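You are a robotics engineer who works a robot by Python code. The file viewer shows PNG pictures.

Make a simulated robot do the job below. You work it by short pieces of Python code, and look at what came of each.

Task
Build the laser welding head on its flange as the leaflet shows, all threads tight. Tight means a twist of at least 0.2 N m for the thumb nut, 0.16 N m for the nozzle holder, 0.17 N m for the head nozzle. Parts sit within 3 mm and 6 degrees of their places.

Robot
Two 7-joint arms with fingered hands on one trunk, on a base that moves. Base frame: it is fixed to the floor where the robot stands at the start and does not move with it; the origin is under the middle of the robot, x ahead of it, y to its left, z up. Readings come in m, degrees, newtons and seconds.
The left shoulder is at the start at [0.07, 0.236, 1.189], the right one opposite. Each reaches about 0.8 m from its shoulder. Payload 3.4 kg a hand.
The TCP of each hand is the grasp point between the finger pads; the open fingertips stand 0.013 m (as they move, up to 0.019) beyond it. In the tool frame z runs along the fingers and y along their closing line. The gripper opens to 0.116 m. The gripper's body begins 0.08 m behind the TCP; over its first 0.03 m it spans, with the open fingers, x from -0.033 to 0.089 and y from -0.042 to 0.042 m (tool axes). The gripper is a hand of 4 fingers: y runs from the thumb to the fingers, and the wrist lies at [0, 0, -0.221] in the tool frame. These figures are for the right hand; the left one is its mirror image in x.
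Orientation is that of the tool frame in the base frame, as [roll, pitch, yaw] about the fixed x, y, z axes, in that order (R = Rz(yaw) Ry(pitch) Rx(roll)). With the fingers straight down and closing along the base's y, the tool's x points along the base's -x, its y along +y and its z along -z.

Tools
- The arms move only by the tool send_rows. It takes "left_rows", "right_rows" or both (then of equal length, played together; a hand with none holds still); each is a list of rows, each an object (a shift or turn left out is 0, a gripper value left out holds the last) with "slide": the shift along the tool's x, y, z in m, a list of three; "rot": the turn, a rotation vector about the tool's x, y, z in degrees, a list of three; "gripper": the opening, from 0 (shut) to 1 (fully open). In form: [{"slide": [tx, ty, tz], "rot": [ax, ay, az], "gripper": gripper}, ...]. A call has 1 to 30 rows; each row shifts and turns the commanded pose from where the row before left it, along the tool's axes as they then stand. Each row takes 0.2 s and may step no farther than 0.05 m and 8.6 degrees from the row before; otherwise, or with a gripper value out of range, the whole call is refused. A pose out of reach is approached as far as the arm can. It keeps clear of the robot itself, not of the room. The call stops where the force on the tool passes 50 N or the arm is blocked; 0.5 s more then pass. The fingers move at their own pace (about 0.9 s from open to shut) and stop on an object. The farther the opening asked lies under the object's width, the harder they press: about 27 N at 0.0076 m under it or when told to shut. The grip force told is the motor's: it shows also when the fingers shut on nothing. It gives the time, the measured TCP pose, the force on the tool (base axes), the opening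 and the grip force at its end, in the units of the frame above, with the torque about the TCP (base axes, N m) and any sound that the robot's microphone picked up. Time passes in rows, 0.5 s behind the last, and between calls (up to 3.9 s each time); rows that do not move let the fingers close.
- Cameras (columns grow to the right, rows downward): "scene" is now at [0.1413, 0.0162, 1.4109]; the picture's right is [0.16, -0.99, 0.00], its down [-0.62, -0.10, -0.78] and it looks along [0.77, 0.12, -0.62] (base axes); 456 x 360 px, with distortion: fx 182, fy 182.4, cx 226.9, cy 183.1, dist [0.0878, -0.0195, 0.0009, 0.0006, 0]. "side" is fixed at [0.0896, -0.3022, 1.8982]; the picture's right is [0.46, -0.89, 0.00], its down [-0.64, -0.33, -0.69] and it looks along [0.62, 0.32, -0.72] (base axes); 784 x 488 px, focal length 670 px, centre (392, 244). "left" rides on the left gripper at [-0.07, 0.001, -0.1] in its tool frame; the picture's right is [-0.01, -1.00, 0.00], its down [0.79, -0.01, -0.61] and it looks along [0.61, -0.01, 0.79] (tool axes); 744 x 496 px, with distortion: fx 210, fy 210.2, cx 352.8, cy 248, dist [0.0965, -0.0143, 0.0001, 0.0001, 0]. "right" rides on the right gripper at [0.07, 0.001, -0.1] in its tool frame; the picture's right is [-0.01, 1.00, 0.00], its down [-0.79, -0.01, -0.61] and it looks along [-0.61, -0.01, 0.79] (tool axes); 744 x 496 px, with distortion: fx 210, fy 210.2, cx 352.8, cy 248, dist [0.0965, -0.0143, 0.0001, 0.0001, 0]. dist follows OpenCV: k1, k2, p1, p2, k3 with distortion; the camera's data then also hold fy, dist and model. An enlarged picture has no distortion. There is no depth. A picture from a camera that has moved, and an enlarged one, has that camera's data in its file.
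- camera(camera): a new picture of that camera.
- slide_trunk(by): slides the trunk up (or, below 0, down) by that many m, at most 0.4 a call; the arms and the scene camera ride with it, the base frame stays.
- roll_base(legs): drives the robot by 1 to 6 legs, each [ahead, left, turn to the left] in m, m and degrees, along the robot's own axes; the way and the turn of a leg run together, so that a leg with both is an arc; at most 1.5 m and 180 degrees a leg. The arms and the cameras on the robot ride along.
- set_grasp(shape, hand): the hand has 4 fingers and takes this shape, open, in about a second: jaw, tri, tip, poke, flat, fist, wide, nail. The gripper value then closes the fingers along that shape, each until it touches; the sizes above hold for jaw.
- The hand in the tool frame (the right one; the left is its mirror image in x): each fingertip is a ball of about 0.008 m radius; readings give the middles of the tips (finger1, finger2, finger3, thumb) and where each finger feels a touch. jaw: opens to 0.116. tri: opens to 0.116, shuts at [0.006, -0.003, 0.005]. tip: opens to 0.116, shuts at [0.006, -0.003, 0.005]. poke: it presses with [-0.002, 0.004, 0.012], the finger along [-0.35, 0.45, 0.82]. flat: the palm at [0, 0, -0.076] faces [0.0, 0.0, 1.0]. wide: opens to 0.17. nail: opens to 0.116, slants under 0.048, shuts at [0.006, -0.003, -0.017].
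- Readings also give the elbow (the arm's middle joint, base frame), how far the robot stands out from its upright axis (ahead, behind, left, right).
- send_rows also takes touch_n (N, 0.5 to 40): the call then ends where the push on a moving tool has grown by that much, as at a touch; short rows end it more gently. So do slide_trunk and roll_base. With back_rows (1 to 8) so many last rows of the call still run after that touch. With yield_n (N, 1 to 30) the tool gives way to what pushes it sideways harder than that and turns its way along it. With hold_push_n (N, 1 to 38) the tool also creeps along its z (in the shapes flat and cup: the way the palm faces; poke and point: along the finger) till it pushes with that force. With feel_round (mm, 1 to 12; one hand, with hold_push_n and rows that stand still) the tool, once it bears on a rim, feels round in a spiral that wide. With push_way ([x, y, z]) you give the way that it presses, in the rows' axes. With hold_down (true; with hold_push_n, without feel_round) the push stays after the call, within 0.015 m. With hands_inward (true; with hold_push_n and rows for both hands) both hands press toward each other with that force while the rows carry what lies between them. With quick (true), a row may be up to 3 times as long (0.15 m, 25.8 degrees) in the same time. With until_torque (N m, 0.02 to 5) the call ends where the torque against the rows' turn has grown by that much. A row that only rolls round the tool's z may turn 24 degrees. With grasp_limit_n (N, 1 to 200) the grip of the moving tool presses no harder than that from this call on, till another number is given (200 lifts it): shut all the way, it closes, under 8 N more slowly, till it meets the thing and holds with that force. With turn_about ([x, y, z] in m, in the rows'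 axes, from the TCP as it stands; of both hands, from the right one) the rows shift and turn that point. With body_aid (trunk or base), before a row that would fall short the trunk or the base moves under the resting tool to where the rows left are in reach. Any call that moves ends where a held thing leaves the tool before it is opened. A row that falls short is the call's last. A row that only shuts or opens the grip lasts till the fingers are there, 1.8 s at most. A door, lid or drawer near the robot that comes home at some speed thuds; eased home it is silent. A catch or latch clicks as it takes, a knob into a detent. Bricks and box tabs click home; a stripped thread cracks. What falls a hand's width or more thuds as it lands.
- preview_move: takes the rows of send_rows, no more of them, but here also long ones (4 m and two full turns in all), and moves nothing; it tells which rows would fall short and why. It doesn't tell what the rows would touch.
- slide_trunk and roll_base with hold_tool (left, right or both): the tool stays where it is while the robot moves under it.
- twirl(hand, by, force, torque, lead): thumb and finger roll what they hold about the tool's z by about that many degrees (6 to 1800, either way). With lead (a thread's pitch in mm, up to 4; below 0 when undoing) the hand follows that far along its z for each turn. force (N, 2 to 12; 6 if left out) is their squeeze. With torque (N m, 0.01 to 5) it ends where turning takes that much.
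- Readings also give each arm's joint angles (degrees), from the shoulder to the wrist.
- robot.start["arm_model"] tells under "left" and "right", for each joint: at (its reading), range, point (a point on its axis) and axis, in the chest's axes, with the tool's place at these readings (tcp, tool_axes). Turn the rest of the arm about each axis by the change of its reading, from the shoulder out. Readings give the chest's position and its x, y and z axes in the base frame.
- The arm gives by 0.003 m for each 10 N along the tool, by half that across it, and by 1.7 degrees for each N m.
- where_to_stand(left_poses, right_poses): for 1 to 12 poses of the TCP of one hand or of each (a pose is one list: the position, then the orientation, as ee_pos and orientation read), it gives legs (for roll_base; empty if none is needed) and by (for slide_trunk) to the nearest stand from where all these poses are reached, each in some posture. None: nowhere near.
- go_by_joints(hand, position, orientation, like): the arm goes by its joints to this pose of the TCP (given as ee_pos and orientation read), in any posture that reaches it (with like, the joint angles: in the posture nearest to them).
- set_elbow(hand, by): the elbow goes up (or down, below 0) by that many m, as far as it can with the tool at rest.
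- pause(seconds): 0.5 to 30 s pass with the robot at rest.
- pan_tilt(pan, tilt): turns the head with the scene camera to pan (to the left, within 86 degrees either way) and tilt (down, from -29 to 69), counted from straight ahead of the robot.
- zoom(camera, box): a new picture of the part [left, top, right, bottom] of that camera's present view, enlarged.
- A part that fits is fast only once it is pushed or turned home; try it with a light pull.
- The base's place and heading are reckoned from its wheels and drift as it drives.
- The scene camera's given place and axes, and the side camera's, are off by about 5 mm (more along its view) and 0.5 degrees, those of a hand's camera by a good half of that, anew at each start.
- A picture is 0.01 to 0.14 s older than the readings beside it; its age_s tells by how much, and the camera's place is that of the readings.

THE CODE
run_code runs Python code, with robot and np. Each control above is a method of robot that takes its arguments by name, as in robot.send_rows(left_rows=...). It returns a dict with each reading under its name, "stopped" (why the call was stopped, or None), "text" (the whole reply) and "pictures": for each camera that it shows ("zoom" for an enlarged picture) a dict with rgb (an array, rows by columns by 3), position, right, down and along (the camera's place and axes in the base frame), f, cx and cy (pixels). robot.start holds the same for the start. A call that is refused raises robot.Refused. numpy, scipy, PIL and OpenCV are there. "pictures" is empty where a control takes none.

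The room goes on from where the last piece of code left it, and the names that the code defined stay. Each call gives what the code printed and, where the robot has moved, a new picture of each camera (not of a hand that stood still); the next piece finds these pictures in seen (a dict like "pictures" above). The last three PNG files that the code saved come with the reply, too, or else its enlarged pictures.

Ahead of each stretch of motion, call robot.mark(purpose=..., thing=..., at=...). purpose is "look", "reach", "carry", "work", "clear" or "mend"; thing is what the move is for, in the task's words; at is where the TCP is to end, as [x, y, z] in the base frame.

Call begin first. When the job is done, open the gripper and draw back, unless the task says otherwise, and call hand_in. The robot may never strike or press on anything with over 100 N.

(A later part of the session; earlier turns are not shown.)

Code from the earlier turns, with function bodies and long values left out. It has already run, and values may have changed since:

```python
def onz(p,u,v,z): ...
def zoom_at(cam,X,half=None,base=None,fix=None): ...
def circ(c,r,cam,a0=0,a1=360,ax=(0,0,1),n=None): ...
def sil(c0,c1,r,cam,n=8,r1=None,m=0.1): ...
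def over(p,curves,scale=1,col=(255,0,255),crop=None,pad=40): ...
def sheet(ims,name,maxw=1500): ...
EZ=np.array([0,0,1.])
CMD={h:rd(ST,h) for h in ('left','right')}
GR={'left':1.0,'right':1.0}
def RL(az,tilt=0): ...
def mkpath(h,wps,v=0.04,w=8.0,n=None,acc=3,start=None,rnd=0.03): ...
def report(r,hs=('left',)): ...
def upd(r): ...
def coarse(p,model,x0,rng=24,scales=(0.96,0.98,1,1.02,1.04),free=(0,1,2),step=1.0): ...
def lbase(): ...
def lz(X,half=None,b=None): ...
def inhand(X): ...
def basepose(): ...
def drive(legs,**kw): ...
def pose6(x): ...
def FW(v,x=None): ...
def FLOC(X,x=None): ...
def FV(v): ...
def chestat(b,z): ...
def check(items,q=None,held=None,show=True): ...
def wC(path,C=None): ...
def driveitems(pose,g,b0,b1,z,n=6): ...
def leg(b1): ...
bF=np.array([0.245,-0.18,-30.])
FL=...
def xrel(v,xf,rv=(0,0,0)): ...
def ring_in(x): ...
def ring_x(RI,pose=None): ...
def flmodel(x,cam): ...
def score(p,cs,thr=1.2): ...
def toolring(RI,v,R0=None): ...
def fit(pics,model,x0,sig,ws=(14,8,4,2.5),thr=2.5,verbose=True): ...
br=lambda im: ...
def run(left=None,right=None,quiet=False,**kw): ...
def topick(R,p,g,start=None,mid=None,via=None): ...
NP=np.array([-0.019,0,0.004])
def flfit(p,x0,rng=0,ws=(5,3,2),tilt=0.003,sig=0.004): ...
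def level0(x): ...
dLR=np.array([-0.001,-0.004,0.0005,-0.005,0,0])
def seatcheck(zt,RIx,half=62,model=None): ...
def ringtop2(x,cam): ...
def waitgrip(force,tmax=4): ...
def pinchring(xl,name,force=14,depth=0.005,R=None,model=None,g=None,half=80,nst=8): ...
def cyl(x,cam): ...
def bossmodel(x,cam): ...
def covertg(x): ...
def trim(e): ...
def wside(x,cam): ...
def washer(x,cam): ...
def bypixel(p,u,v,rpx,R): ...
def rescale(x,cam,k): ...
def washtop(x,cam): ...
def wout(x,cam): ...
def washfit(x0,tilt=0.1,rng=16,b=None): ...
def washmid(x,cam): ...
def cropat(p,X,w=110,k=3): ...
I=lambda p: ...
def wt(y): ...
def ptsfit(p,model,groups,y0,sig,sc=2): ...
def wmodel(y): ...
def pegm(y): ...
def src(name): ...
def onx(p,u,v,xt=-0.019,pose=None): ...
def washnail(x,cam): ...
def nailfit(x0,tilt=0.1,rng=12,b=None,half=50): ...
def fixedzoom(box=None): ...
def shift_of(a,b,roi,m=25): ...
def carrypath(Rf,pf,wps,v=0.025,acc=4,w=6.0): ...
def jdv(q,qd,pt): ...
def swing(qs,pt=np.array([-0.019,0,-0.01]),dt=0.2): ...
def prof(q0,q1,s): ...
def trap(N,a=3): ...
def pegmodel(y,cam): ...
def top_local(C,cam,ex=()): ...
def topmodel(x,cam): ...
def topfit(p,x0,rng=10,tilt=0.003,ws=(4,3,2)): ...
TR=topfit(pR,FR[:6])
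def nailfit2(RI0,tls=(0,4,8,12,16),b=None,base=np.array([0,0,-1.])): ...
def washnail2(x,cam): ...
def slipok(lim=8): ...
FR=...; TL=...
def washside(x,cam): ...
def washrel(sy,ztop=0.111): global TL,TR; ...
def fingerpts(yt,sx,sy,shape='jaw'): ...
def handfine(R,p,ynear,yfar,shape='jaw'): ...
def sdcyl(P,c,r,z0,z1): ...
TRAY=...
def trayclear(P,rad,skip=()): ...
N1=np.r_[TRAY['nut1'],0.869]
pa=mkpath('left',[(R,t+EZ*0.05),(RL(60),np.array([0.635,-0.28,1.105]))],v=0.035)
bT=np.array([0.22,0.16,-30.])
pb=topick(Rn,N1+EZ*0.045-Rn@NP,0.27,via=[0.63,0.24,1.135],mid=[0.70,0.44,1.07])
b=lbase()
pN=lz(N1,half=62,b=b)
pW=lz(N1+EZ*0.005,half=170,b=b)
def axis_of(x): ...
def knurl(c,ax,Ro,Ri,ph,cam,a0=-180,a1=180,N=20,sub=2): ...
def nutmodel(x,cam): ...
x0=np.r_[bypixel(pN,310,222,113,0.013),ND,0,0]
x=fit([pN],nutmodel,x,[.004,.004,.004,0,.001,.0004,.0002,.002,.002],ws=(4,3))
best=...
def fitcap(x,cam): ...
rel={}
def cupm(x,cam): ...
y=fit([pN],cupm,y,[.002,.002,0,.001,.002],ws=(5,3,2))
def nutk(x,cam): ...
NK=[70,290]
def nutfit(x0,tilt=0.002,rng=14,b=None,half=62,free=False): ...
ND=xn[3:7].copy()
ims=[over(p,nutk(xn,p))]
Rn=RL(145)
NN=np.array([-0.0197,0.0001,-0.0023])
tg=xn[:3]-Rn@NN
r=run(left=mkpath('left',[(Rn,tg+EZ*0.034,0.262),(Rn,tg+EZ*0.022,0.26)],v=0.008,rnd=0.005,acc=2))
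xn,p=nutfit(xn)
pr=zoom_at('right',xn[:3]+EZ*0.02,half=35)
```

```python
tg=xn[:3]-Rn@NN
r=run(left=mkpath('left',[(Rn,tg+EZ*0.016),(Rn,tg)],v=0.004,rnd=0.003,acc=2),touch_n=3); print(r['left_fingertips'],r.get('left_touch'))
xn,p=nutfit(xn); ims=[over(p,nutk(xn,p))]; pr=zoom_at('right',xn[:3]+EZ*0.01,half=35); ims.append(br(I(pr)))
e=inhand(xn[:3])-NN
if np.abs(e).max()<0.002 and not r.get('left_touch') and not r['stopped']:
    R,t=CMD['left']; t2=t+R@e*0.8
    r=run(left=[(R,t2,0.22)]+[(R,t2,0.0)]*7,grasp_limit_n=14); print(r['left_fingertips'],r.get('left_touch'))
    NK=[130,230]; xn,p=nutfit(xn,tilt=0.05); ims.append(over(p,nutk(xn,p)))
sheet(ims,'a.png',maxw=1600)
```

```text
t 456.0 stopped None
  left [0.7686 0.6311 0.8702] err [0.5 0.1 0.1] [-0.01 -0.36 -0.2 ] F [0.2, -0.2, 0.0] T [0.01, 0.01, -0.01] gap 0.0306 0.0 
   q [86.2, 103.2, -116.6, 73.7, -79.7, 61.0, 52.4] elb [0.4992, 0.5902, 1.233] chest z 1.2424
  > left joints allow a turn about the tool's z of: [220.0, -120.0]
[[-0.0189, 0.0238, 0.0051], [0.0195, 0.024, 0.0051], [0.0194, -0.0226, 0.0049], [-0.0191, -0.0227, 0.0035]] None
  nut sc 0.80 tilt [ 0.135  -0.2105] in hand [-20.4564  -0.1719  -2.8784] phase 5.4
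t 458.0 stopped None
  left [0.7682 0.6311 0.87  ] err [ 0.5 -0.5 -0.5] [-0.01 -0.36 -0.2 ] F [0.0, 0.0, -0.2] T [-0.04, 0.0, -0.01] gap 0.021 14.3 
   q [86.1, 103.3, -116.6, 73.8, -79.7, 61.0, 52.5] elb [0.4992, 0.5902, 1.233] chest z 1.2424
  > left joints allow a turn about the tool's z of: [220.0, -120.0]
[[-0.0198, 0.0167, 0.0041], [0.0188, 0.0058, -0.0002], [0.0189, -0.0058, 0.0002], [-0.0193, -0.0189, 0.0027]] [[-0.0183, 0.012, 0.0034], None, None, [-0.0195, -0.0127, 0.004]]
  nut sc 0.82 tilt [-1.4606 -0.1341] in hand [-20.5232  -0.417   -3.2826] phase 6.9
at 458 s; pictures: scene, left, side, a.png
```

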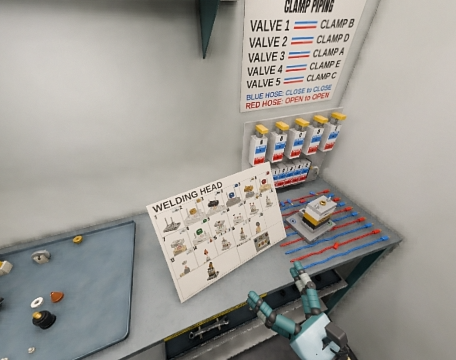

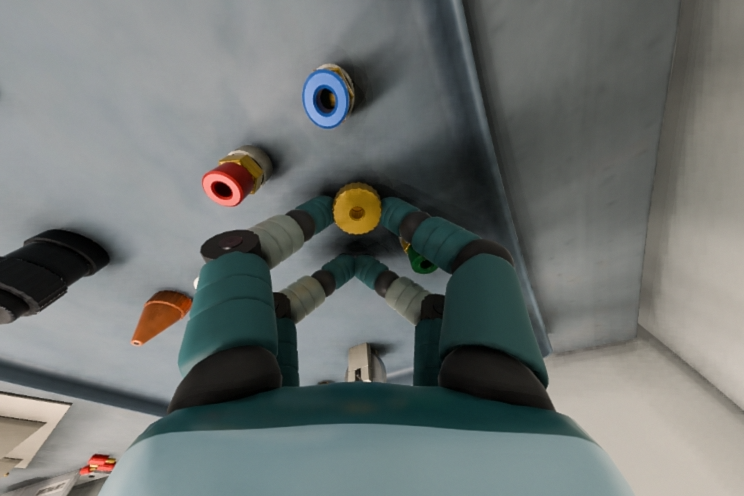

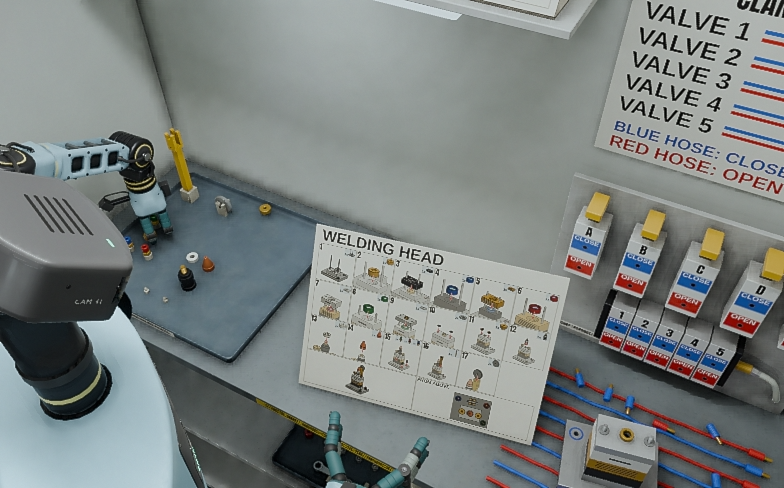

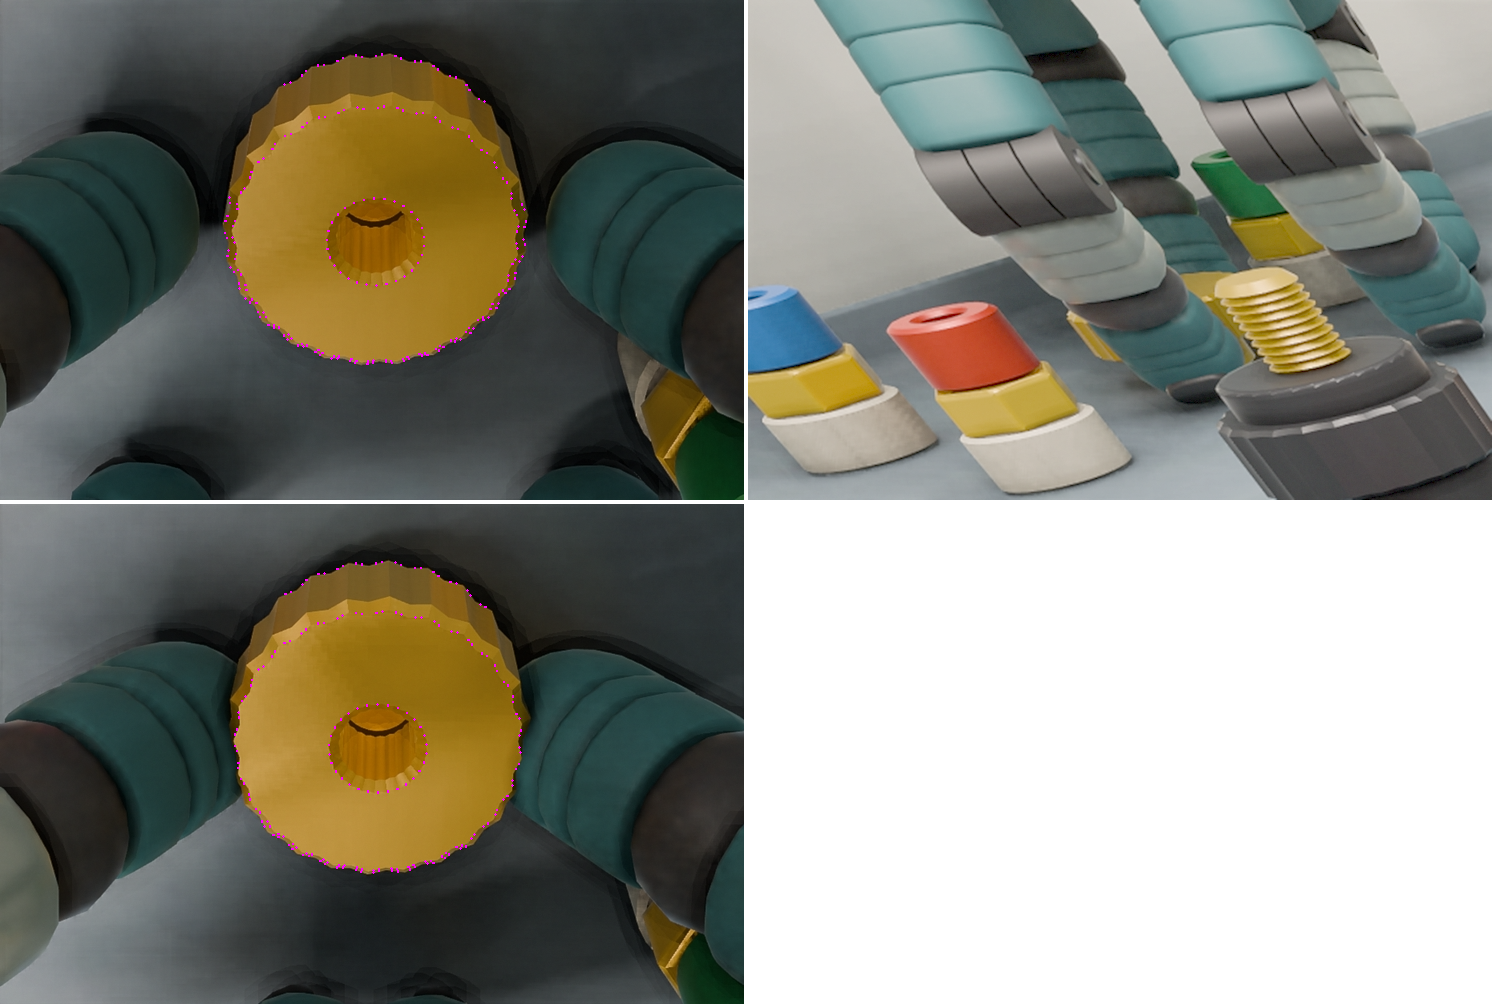

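```python
RI=ring_in(xn); R,t=CMD['left']
robot.mark(purpose='carry',thing='first thumb nut (step 11)',at=[0.705,-0.43,1.012])
r=run(left=mkpath('left',[(R,t+EZ*0.055)],v=0.012,acc=3)); print(r['left_fingertips'],r.get('left_touch'))
xn,p=nutfit(ring_x(RI),tilt=0.05); RI=ring_in(xn)
pr=zoom_at('right',xn[:3]-EZ*0.008,half=25)
Rw,tw=toolring(RI,[0,-0.033,0.111+0.015+0.045],RL(140))
pc=carrypath(Rw,tw+np.array([-0.02,0.0,0.0]),[[0.69,0.45,1.04],[0.62,0.27,1.10],[0.61,0.1,1.09]],v=0.028,acc=3); print(len(pc))
q=check([(a,b_,0.3,c) for a,b_,_,c in wC(pc)]); q=check(driveitems(pc[-1][:2],0.3,basepose(),bF,1.25),q)
for az in (150,100,40,-20,-80,-140,-170):
    Rt,tt=toolring(RI,[0,-0.033,0.125],RL(az)); q=check([(Rt,tt,0.2,chestat(bF,1.25))],q)
sheet([over(p,nutk(xn,p)),br(I(pr))],'a.png',maxw=1600)
```

```text
t 460.0 stopped None
  left [0.7668 0.6316 0.9241] err [-0.9  0.  -1.4] [-0.01 -0.36 -0.2 ] F [0.6, 0.5, -0.5] T [0.01, 0.01, -0.01] gap 0.021 13.9 
   q [87.8, 109.0, -106.1, 79.1, -85.7, 72.0, 54.1] elb [0.474, 0.5998, 1.2384] chest z 1.2433
  > left joints allow a turn about the tool's z of: [220.0, -110.0]
[[-0.0198, 0.0167, 0.0041], [0.0188, 0.0058, -0.0002], [0.0189, -0.0058, 0.0002], [-0.0193, -0.0189, 0.0027]] [[-0.0181, 0.0122, 0.0035], None, None, [-0.0188, -0.0134, 0.0047]]
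  nut sc 0.80 tilt [-1.9228  0.0135] in hand [-20.5057  -0.4073  -3.1718] phase 6.5
32
n 32 ik err 0.0 dq 8 qmin [  87.   10. -105.   70.  -91.   73.   56.] qmax [ 95. 119. -77. 140. -75. 102. 155.] end [ 92.  10. -87.  70. -87.  94. 141.] 
   {'hand-leaflet': (0.046, 31)}
n 6 ik err 0.0 dq 1 qmin [ 92.  10. -87.  70. -88.  94. 140.] qmax [ 92.  10. -87.  70. -88.  94. 140.] end [ 92.  10. -87.  70. -88.  94. 140.] 
   {'hand-leaflet': (0.046, 0), 'hand-stack': (0.04, 5)}
n 1 ik err 0.0 dq 6 qmin [ 87.  11. -89.  67. -90.  89. 146.] qmax [ 87.  11. -89.  67. -90.  89. 146.] end [ 87.  11. -89.  67. -90.  89. 146.] 
   {'hand-stack': (-0.005, 0)}
n 1 ik err 0.0 dq 48 qmin [ 88.   7. -90.  65. -90.  90.  98.] qmax [ 88.   7. -90.  65. -90.  90.  98.] end [ 88.   7. -90.  65. -90.  90.  98.] 
   {'hand-stack': (-0.005, 0)}
n 1 ik err 0.0 dq 54 qmin [ 88.   9. -91.  73. -91.  90.  44.] qmax [ 88.   9. -91.  73. -91.  90.  44.] end [ 88.   9. -91.  73. -91.  90.  44.] 
   {'hand-stack': (-0.004, 0)}
n 1 ik err 0.0 dq 56 qmin [ 89.  15. -92.  82. -92.  88. -13.] qmax [ 89.  15. -92.  82. -92.  88. -13.] end [ 89.  15. -92.  82. -92.  88. -13.] 
   {'hand-stack': (-0.005, 0)}
n 1 ik err 0.0 dq 62 qmin [ 89.  19. -92.  85. -92.  86. -75.] qmax [ 89.  19. -92.  85. -92.  86. -75.] end [ 89.  19. -92.  85. -92.  86. -75.] 
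   {'hand-stack': (-0.006, 0)}
n 1 ik err 0.0 dq 65 qmin [  89.   18.  -91.   78.  -90.   86. -140.] qmax [  89.   18.  -91.   78.  -90.   86. -140.] end [  89.   18.  -91.   78.  -90.   86. -140.] 
   {'hand-stack': (-0.005, 0)}
n 1 ik err 1.6 dq 32 qmin [  88.   15.  -91.   73.  -90.   87. -172.] qmax [  88.   15.  -91.   73.  -90.   87. -172.] end [  88.   15.  -91.   73.  -90.   87. -172.] 
   {'hand-stack': (-0.005, 0)}
at 460 s; pictures: scene, left, side, a.png
```

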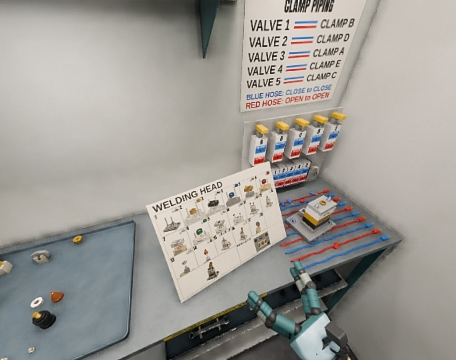

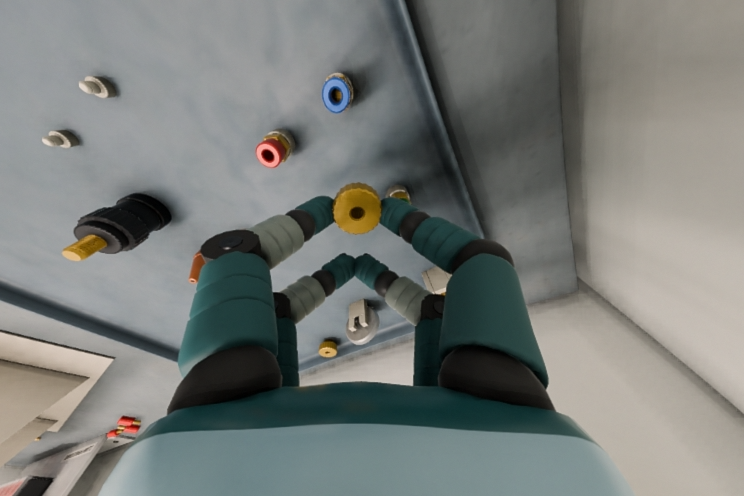

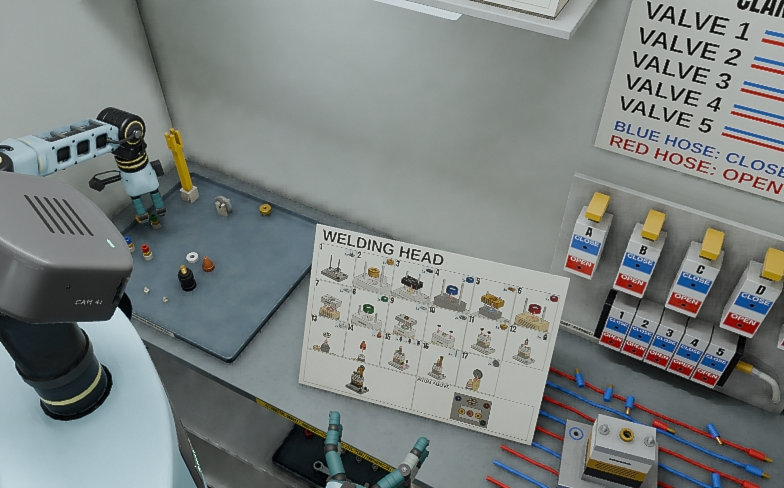

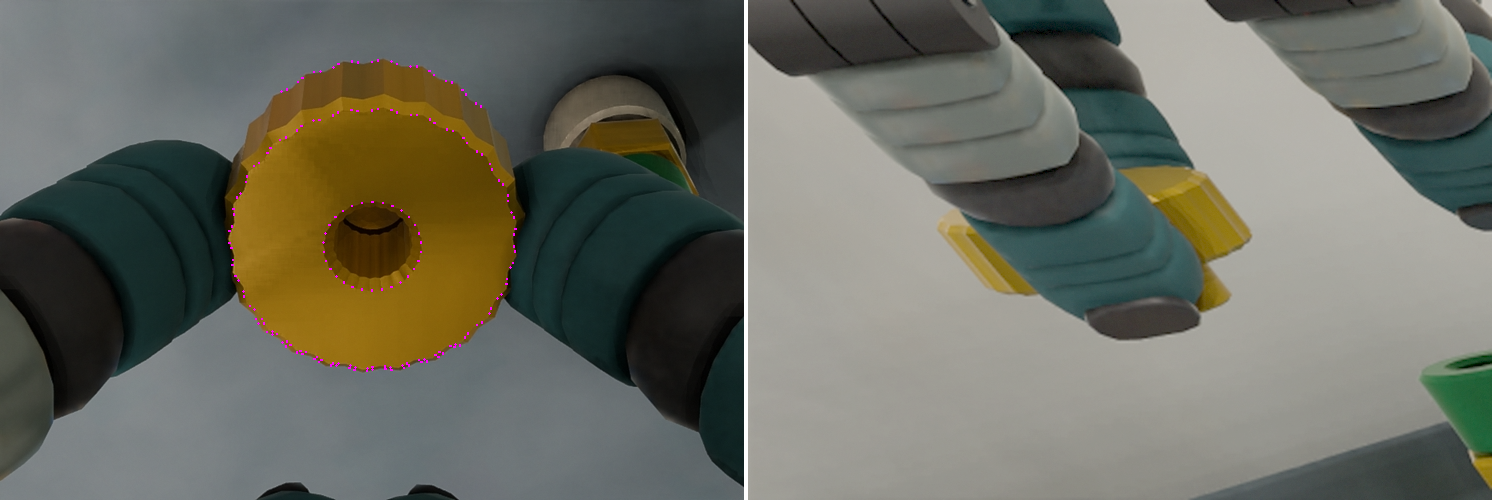

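```python
pc=carrypath(Rw,tw+np.array([-0.02,0.0,0.0]),[[0.69,0.45,1.04],[0.62,0.27,1.10],[0.61,0.1,1.09]],v=0.022,acc=3); print(len(pc))
def nutok(lim=0.0015):
    global RI
    x,p=nutfit(ring_x(RI),tilt=0.08); n=ring_in(x); d=np.linalg.norm(n[1]-RI[1]); RI=n; return d<lim,over(p,nutk(x,p))
def locate2():
    global FR,TL,FL
    pR=zoom_at('right',FW([0,0,0.047],FR),half=90); FR=flfit(pR,FR,rng=30)
    b=lbase(); x0=level0(FR[:6]+dLR); pL=lz(FW([0,0,0.1],x0),half=130,b=b); TL=topfit(pL,x0,rng=24); FL[:4]=TL[:4]; FL[4:]=0
    return [over(pL,topmodel(TL,pL)),over(pR,flmodel(FR,pR))]
r=run(left=pc[:16],quiet=True); ok,im=nutok(); ims=[im]
if ok and not r['stopped']:
    r=run(left=pc[16:],quiet=True); ok,im=nutok(0.002); ims=[im]
    if ok and not r['stopped']:
        r=drive([leg(bF)]); ok,im=nutok(); ims=[im]+locate2()
sheet(ims,'a.png',maxw=1600)
```

```text
40
  nut sc 0.82 tilt [-0.9213  1.5485] in hand [-20.3948  -1.0807  -2.7152] phase 5.7
  nut sc 0.85 tilt [-0.0954  1.7163] in hand [-20.2627  -1.1778  -2.6179] phase 3.2
t 472.8 stopped None
  left [ 0.6936 -0.4316  1.0602] err [0. 0. 0.] [-0.28 -0.01  0.17] F [0.6, -0.3, -0.3] T [0.02, 0.0, -0.02] gap 0.0201 14.3 
   q [91.7, 11.1, -86.0, 72.6, -87.9, 94.4, 142.0] elb [0.6759, -0.1246, 1.2568] chest z 1.2481
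  base [0.2481, -0.1841, -29.4] out [0.564, 0.263, 0.325, 0.465] [0.2511, -0.1862, 1.2481] -29.48
  nut sc 0.80 tilt [-0.008   1.8429] in hand [-20.3135  -1.182   -2.7268] phase 3.8
  flange [ 684.8215 -382.8772  890.405 ] [11.2517 -0.0373 -0.2322] top [0.2886 0.0747] sc 0.80
  fit: inl 149/184 med 0.22 px
  top [ 682.1953 -384.7292  890.3057] [10.9674  0.1139 -0.083 ]
at 473 s; pictures: scene, right, left, side, a.png
```

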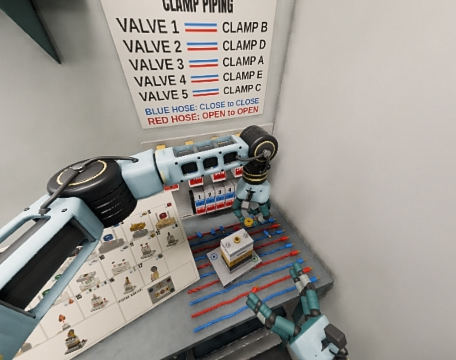

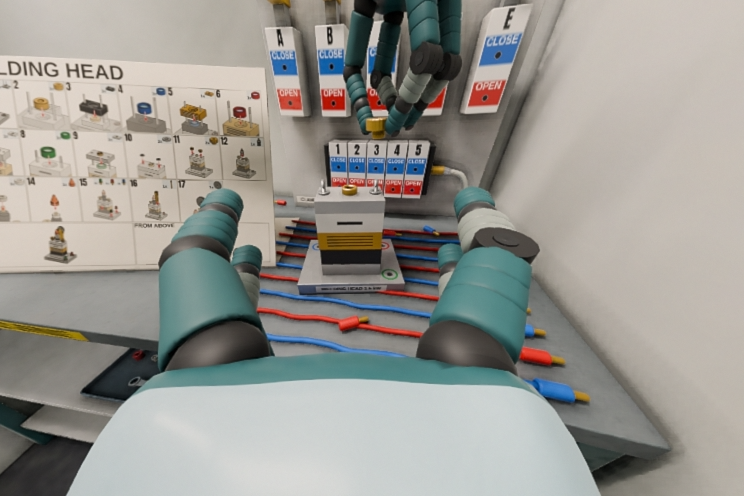

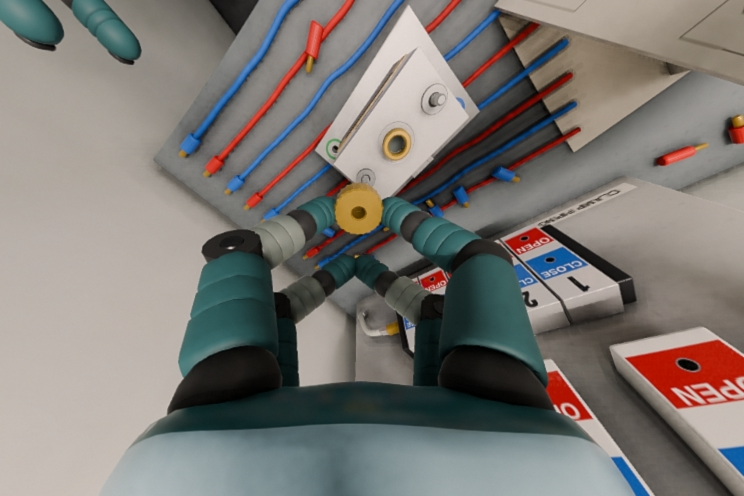

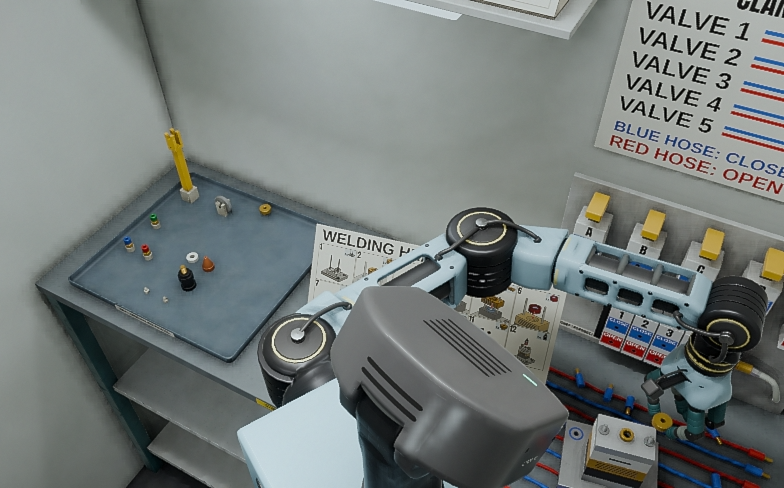

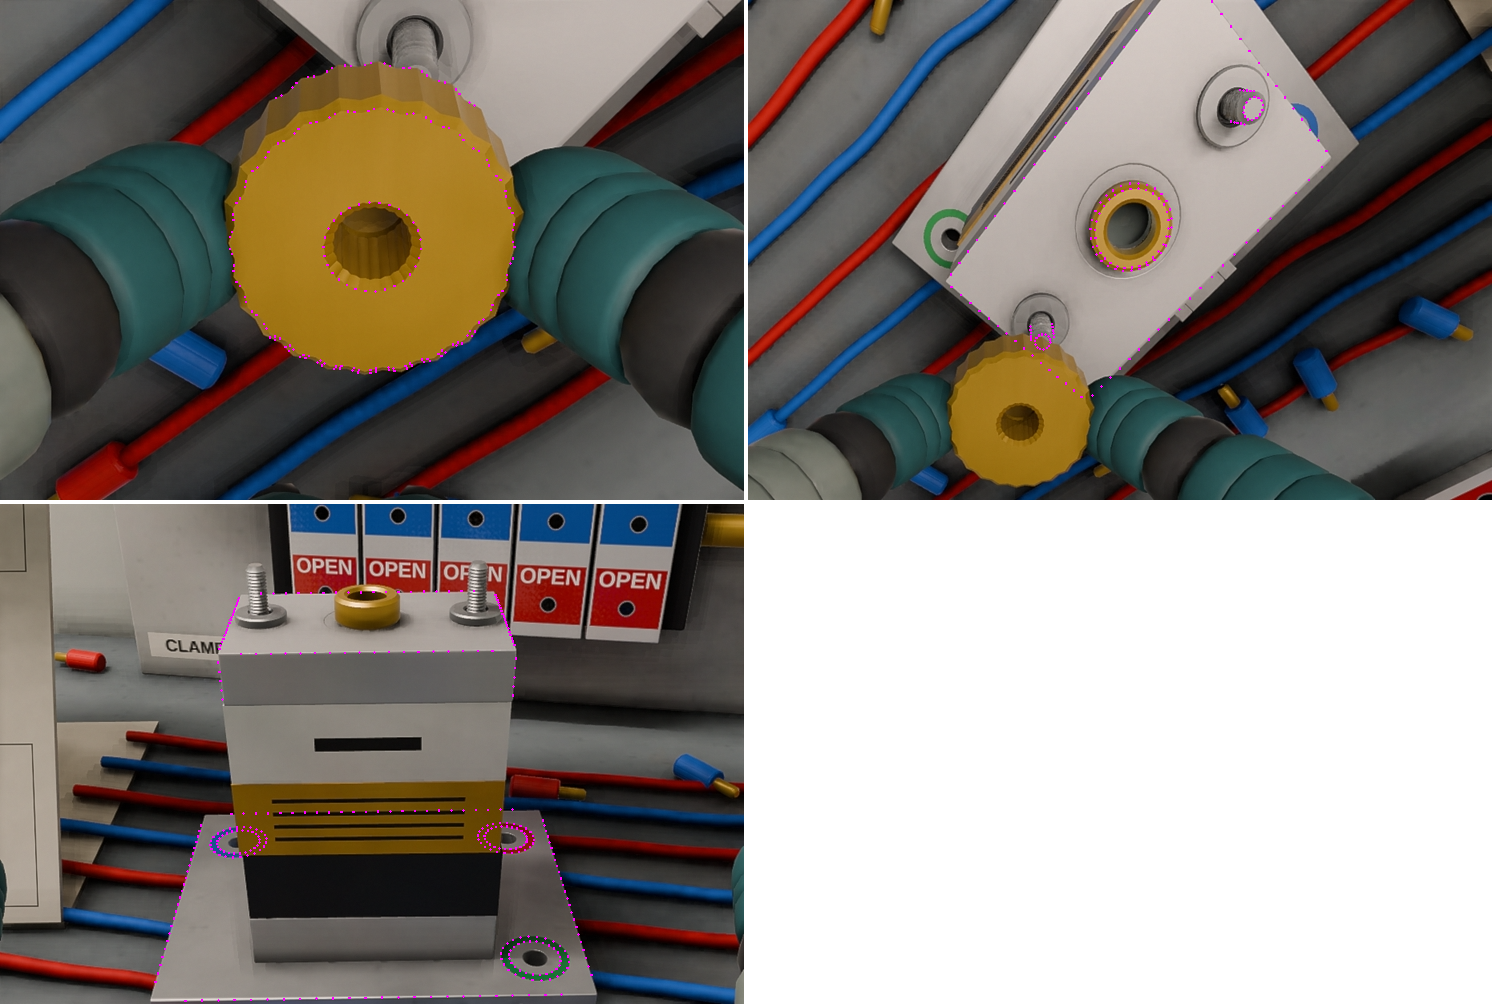

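```python
R,tg=toolring(RI,[0,-0.033,0.111+0.016+0.004],RL(145))
r=run(left=mkpath('left',[(R,tg+EZ*0.014),(R,tg)],v=0.01,rnd=0.01)); print(r.get('left_touch'))
NB=[0.0065,0.016]
def nutside(x,cam):
    c=x[:3];R,h,ri,ch=x[3:7]; ax=axis_of(x); rb,H=(x[9:11] if len(x)>10 else NB)
    return [circ(c-ax*ch,R-0.00025,cam,-45,45,ax),circ(c-ax*(h-ch),R-0.00025,cam,-45,45,ax),circ(c,R-ch-0.00025,cam,135,225,ax),circ(c-ax*(H-0.0005),rb,cam,-75,75,ax)]+sil(c-ax*(h+0.003),c-ax*(H-0.0005),rb,cam,n=4)
def nutrel(sy,side=True):
    global TL,TR,RI
    b=lbase(); pL=lz(FW([0,sy*0.005,0.098],TL),half=150,b=b); TL=topfit(pL,level0(TL),rng=10)
    xa,p=nutfit(ring_x(RI),tilt=0.05,b=b); RI=ring_in(xa); Rf=pose6(TL)[0]; ax=Rf.T@axis_of(xa); v=FLOC(xa[:3],TL)-np.array([0,sy*0.033,0]); print('L: nut top',v*1000,'bottom',(v-ax*NB[1])*1000,'tilt',np.degrees(ax[:2]))
    pR=zoom_at('right',FW([0,sy*0.01,0.10],FR),half=45); TR=topfit(pR,FR[:6])
    pr=zoom_at('right',FW(v+[0,sy*0.033,-0.012],TR),half=25); a2=pose6(TR)[0]@ax
    x=np.r_[xrel(v+np.array([0,sy*0.033,0]),TR)[:3],xa[3:7],a2[:2]/a2[2]]
    return xa,v,ax,x,pr,[over(pL,topmodel(TL,pL)+nutmodel(xa,pL)),br(over(pr,nutside(x,pr)+topmodel(TR,pr)))]
xa,v,ax,x,pr,ims=nutrel(-1)
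sheet(ims+[br(I(pr))],'a.png',maxw=1600)
```

```text
t 474.9 stopped None
  left [ 0.7044 -0.4308  1.0182] err [ 0.1 -1.2  0.6] [-0.28  0.    0.2 ] F [-0.2, 0.3, 0.0] T [-0.01, 0.0, 0.03] gap 0.0201 14.3 
   q [88.2, 9.8, -88.8, 68.7, -90.0, 91.8, 143.6] elb [0.6733, -0.1335, 1.2381] chest z 1.248
  > left joints allow a turn about the tool's z of: [310.0, -30.0]
[[-0.0184, 0.0118, 0.0046], None, None, [-0.0184, -0.0136, 0.0044]]
  fit: inl 136/184 med 0.16 px
  top [ 682.1427 -383.5601  890.9002] [10.9642  0.2032 -0.1325]
  nut sc 0.79 tilt [-0.0242 -0.0258] in hand [-20.3035  -1.1772  -2.7114] phase 8.1
L: nut top [  0.1359  -0.705  130.5099] bottom [  0.1069  -0.756  114.51  ] tilt [0.1038 0.1824]
  fit: inl 133/184 med 0.39 px
  top [ 686.025  -382.5899  890.561 ] [10.9323 -0.0327 -0.5169]
at 475 s; pictures: scene, left, side, a.png
```

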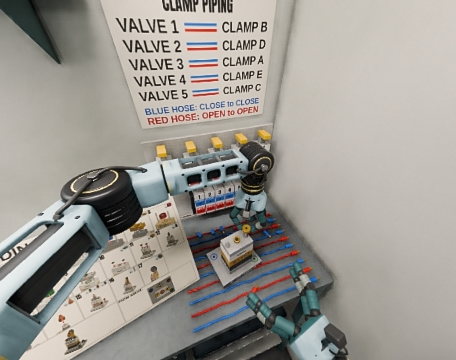

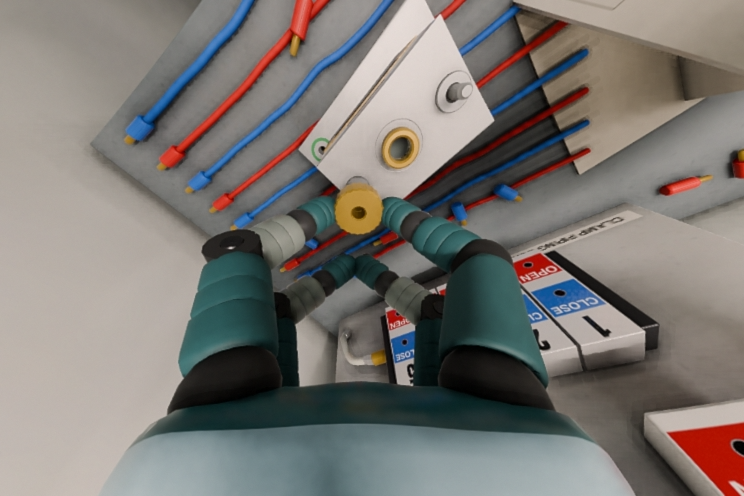

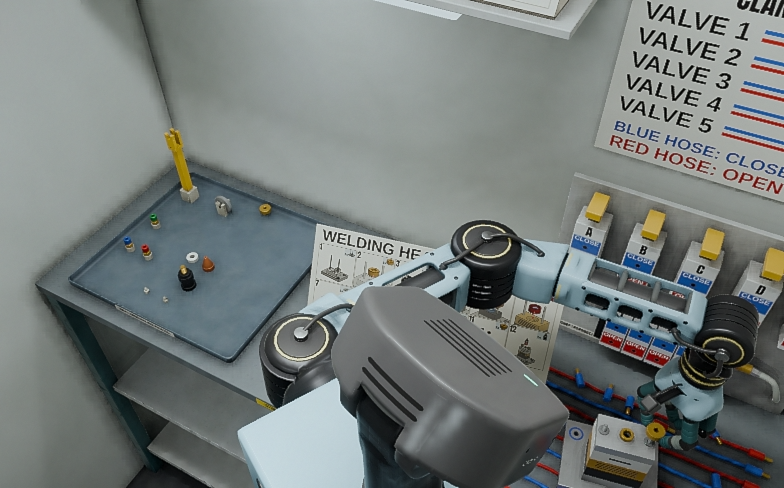

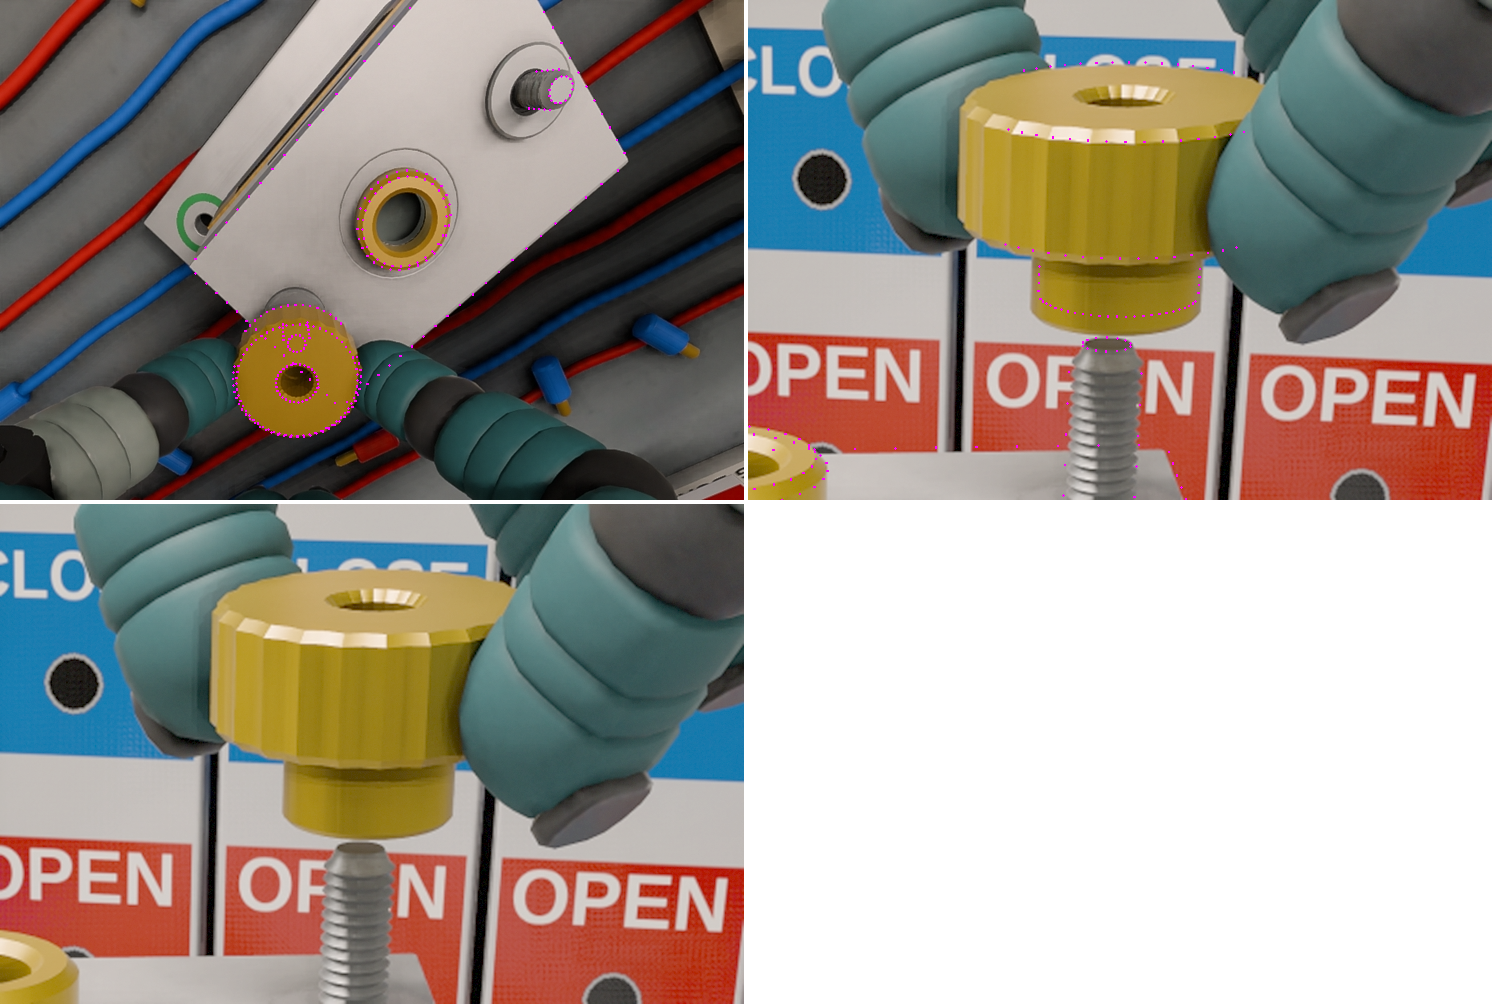

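```python
NB=[0.007,0.017]
R,t=CMD['left']; d=FV([-0.0001,0.0005,0])
r=run(left=[(R,t+d-EZ*z,0.0) for z in np.r_[0.0005,np.arange(0.0015,0.0121,0.001)]],touch_n=3); print(r.get('left_touch'),(CMD['left'][1]-t)*1000)
xa,v,ax,x,pr,ims=nutrel(-1)
sheet(ims,'a.png',maxw=1600)
```

```text
t 477.7 stopped None
  left [ 0.7039 -0.4302  1.0065] err [-0.2 -1.   0.4] [-0.28  0.    0.2 ] F [0.2, -1.9, -1.0] T [0.01, 0.04, 0.03] gap 0.0199 13.5 
   q [87.3, 10.0, -89.4, 69.1, -90.6, 90.7, 143.8] elb [0.6738, -0.133, 1.2355] chest z 1.248
  > left joints allow a turn about the tool's z of: [310.0, -30.0]
[[-0.0182, 0.0124, 0.0043], None, None, [-0.019, -0.0137, 0.0033]] [ -0.1933   0.4718 -11.5   ]
  fit: inl 140/184 med 0.21 px
  top [ 682.4002 -384.1461  890.2386] [10.9362  0.2049 -0.1625]
  nut sc 0.82 tilt [-1.0749  0.803 ] in hand [-20.3629  -0.9878  -2.674 ] phase 8.3
L: nut top [ -0.2305   0.2963 119.6344] bottom [ -0.0108  -0.0588 102.6396] tilt [-0.7404  1.1969]
  fit: inl 124/184 med 0.32 px
  top [ 685.3419 -382.3251  890.5838] [10.903  -0.1431 -0.49  ]
at 478 s; pictures: scene, left, side, a.png
```

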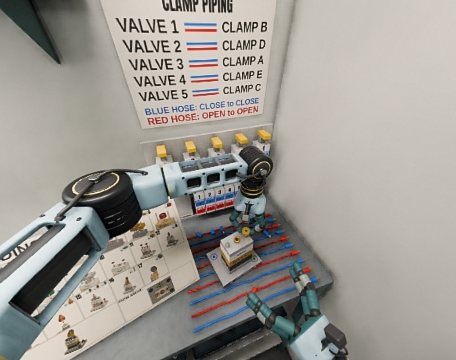

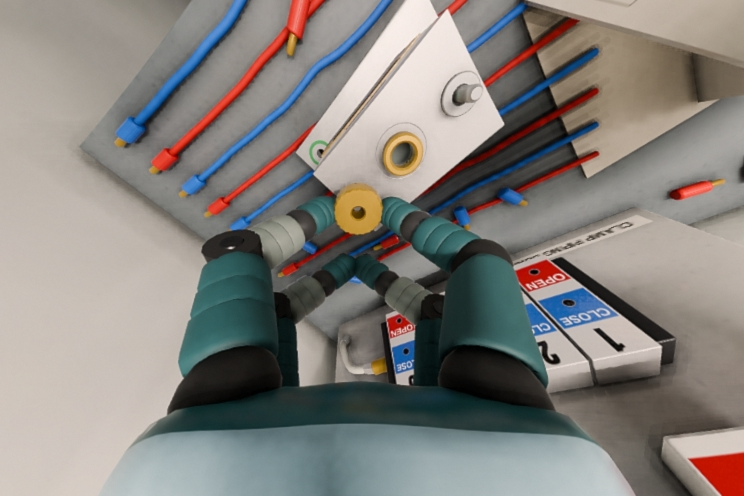

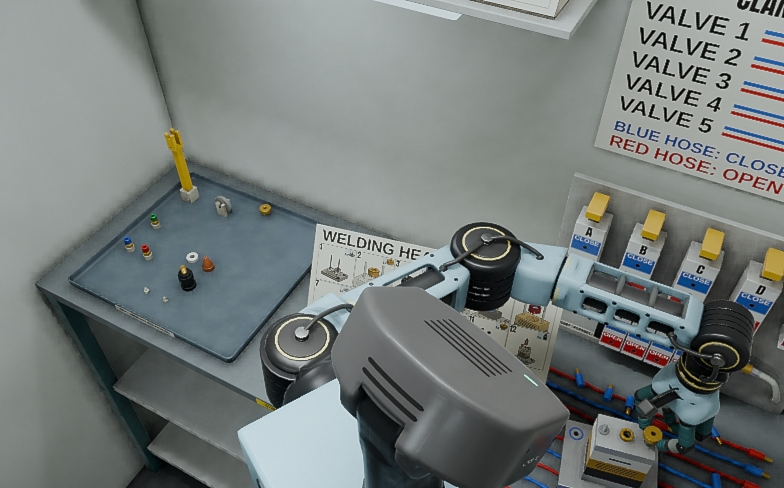

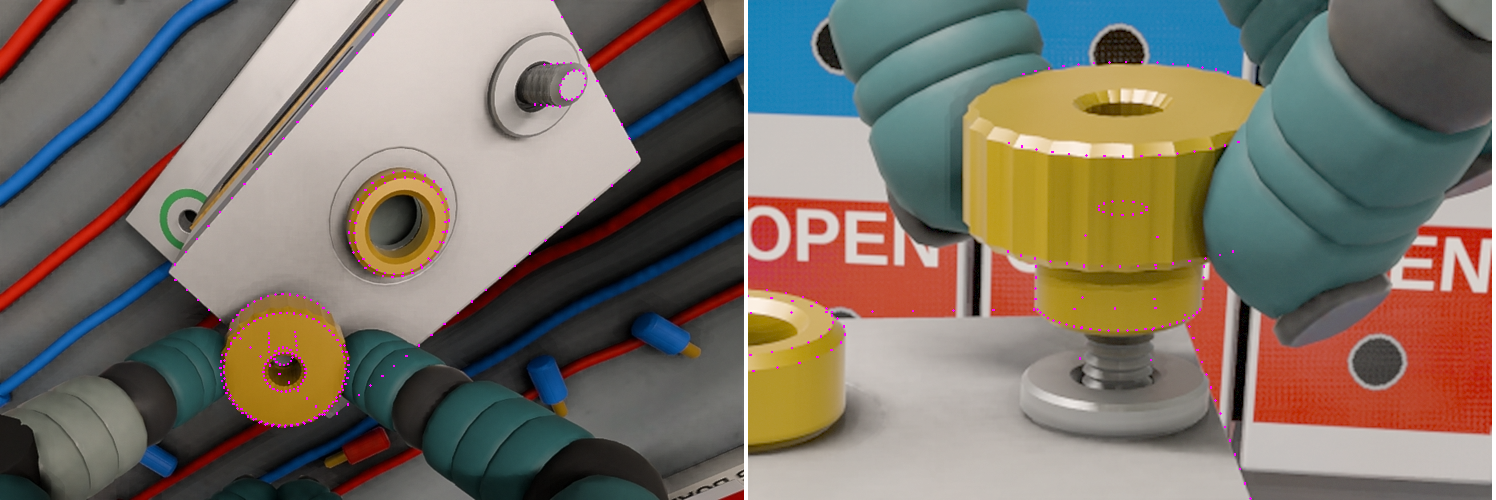

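```python
R,t=CMD['left']
r=run(left=[(R,t-EZ*z,0.0) for z in np.arange(0.0008,0.0081,0.0008)],touch_n=3); print(r.get('left_touch'),(CMD['left'][1]-t)*1000)
xa,v,ax,x,pr,ims=nutrel(-1)
sheet(ims,'a.png',maxw=1600)
```

```text
t 479.0 stopped stopped in row 4 (left hand): the force on the tool changed by as much as was asked; the commanded pose now lies on the row's line, as far along as the tool got
  left [ 0.7039 -0.4294  1.0056] err [-0.2 -0.2  0.3] [-0.28  0.    0.2 ] F [0.0, -0.4, -1.4] T [-0.02, -0.06, 0.01] gap 0.0199 15.0 
   q [87.1, 10.0, -89.5, 69.0, -90.7, 90.6, 143.8] elb [0.6757, -0.134, 1.2337] chest z 1.248
  > left joints allow a turn about the tool's z of: [310.0, -30.0]
  > stopped in row 4 (left hand): the force on the tool changed by as much as was asked; the commanded pose now lies on the row's line, as far along as the tool got
[[-0.0186, 0.0122, 0.004], None, None, [-0.0186, -0.0127, 0.0035]] [ 0.    0.   -0.84]
  fit: inl 142/184 med 0.21 px
  top [ 682.3662 -383.8379  891.0371] [10.9274  0.1935 -0.1595]
  nut sc 0.80 tilt [-0.0219 -0.347 ] in hand [-20.1593  -0.8031  -2.4457] phase 8.2
L: nut top [ -0.2597  -0.3086 117.7526] bottom [ -0.2812  -0.2662 100.7526] tilt [ 0.0722 -0.143 ]
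  fit: inl 126/184 med 0.34 px
  top [ 685.4118 -382.2054  890.5715] [10.908  -0.1305 -0.4852]
at 479 s; pictures: scene, side, a.png
```

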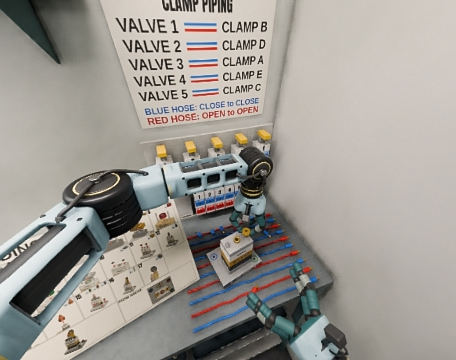

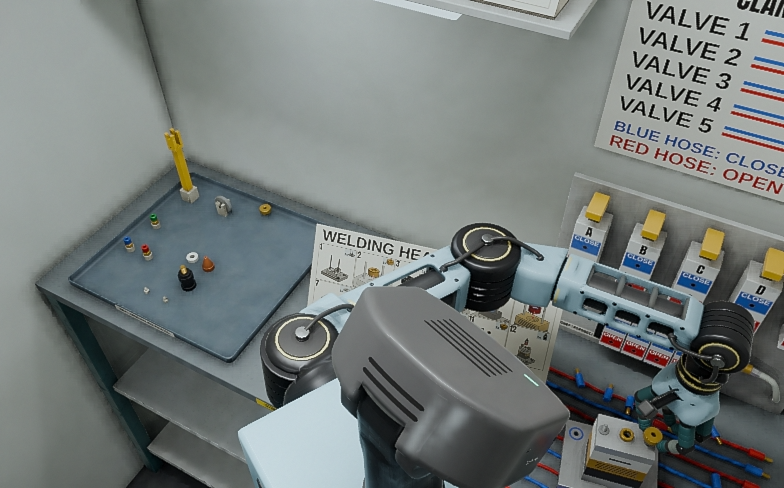

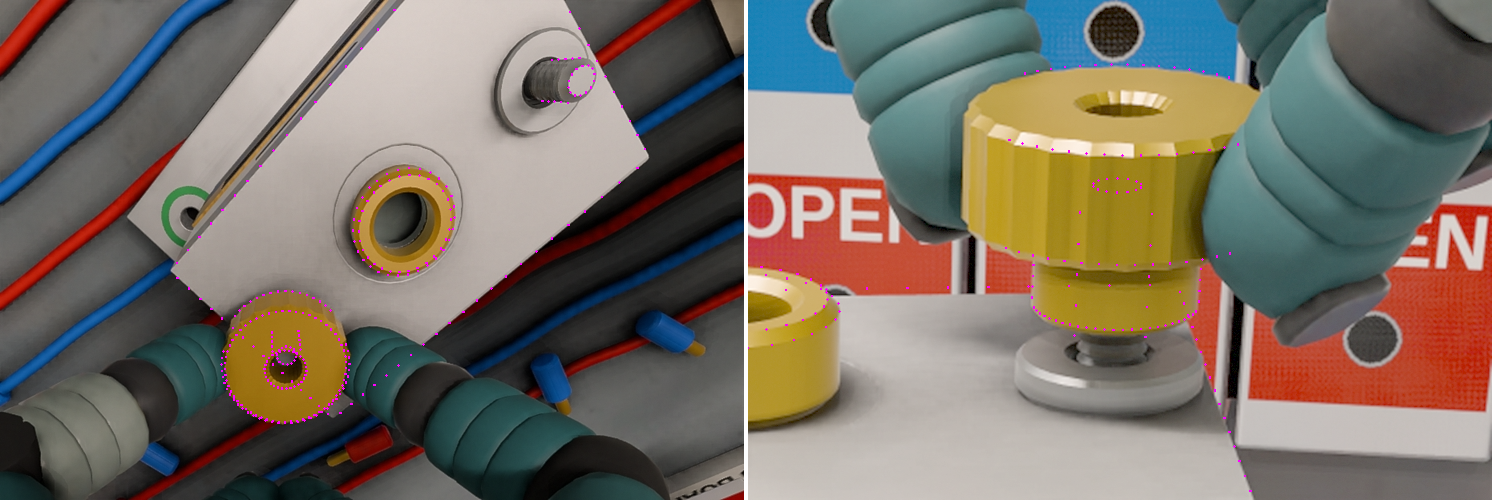

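```python
robot.mark(purpose='work',thing='first thumb nut (step 11)',at=[float(a) for a in CMD['left'][1]-EZ*0.004])
ph0=xa[9]
r=robot.twirl(hand='left',by=20,force=8); upd(r); report(r); print(r['left_fingertips'],r.get('left_touch'))
print({k:v for k,v in r.items() if not k.startswith(('left','right','chest','text','pict'))})
xa,v,ax,x,pr,ims=nutrel(-1)
sheet(ims,'a.png',maxw=1600)
```

```text
t 484.5 stopped None
  left [ 0.7034 -0.4291  1.0058] err [-0.7  0.1  0.5] [ -1.2    0.55 -19.85] F [-0.2, -1.1, 0.8] T [-0.01, -0.01, 0.06] gap 0.0266 0.0 
   q [87.1, 10.2, -89.4, 69.4, -90.7, 90.4, 123.8] elb [0.6762, -0.1307, 1.2321] chest z 1.248
  > fingers rolled: 20.0
  > strokes: 1
[[-0.0189, 0.0256, 0.0052], [0.0195, 0.0124, 0.0002], [0.0191, -0.0113, 0.0018], [-0.0185, -0.0198, 0.004]] [[-0.0192, 0.0177, 0.0054], None, None, None]
{'stopped': None, 'time': 484.5, 'trunk travel left (down, up)': [-0.754, 0.186], 'robot x, y, heading': [0.2481, -0.1841, -29.4], 'stands out': [0.576, 0.263, 0.319, 0.465], 'head pan, tilt': [9.1, 38.4], 'fingers rolled': 20.0, 'strokes': 1}
  fit: inl 30/184 med 0.64 px
  top [ 684.4627 -384.2342  893.684 ] [11.8539  0.0003 -0.0414]
  nut sc 0.12 tilt [-2.3189  0.9222] in hand [-19.145   -1.8925  -0.7864] phase 7.0
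L: nut top [ -1.5806   0.1975 113.2927] bottom [-0.9763 -0.2114 96.3084] tilt [-2.0367  1.3779]
  fit: inl 123/184 med 0.33 px
  top [ 685.3283 -382.2957  890.6752] [10.8745 -0.1775 -0.479 ]
at 485 s; pictures: scene, left, side, a.png
```

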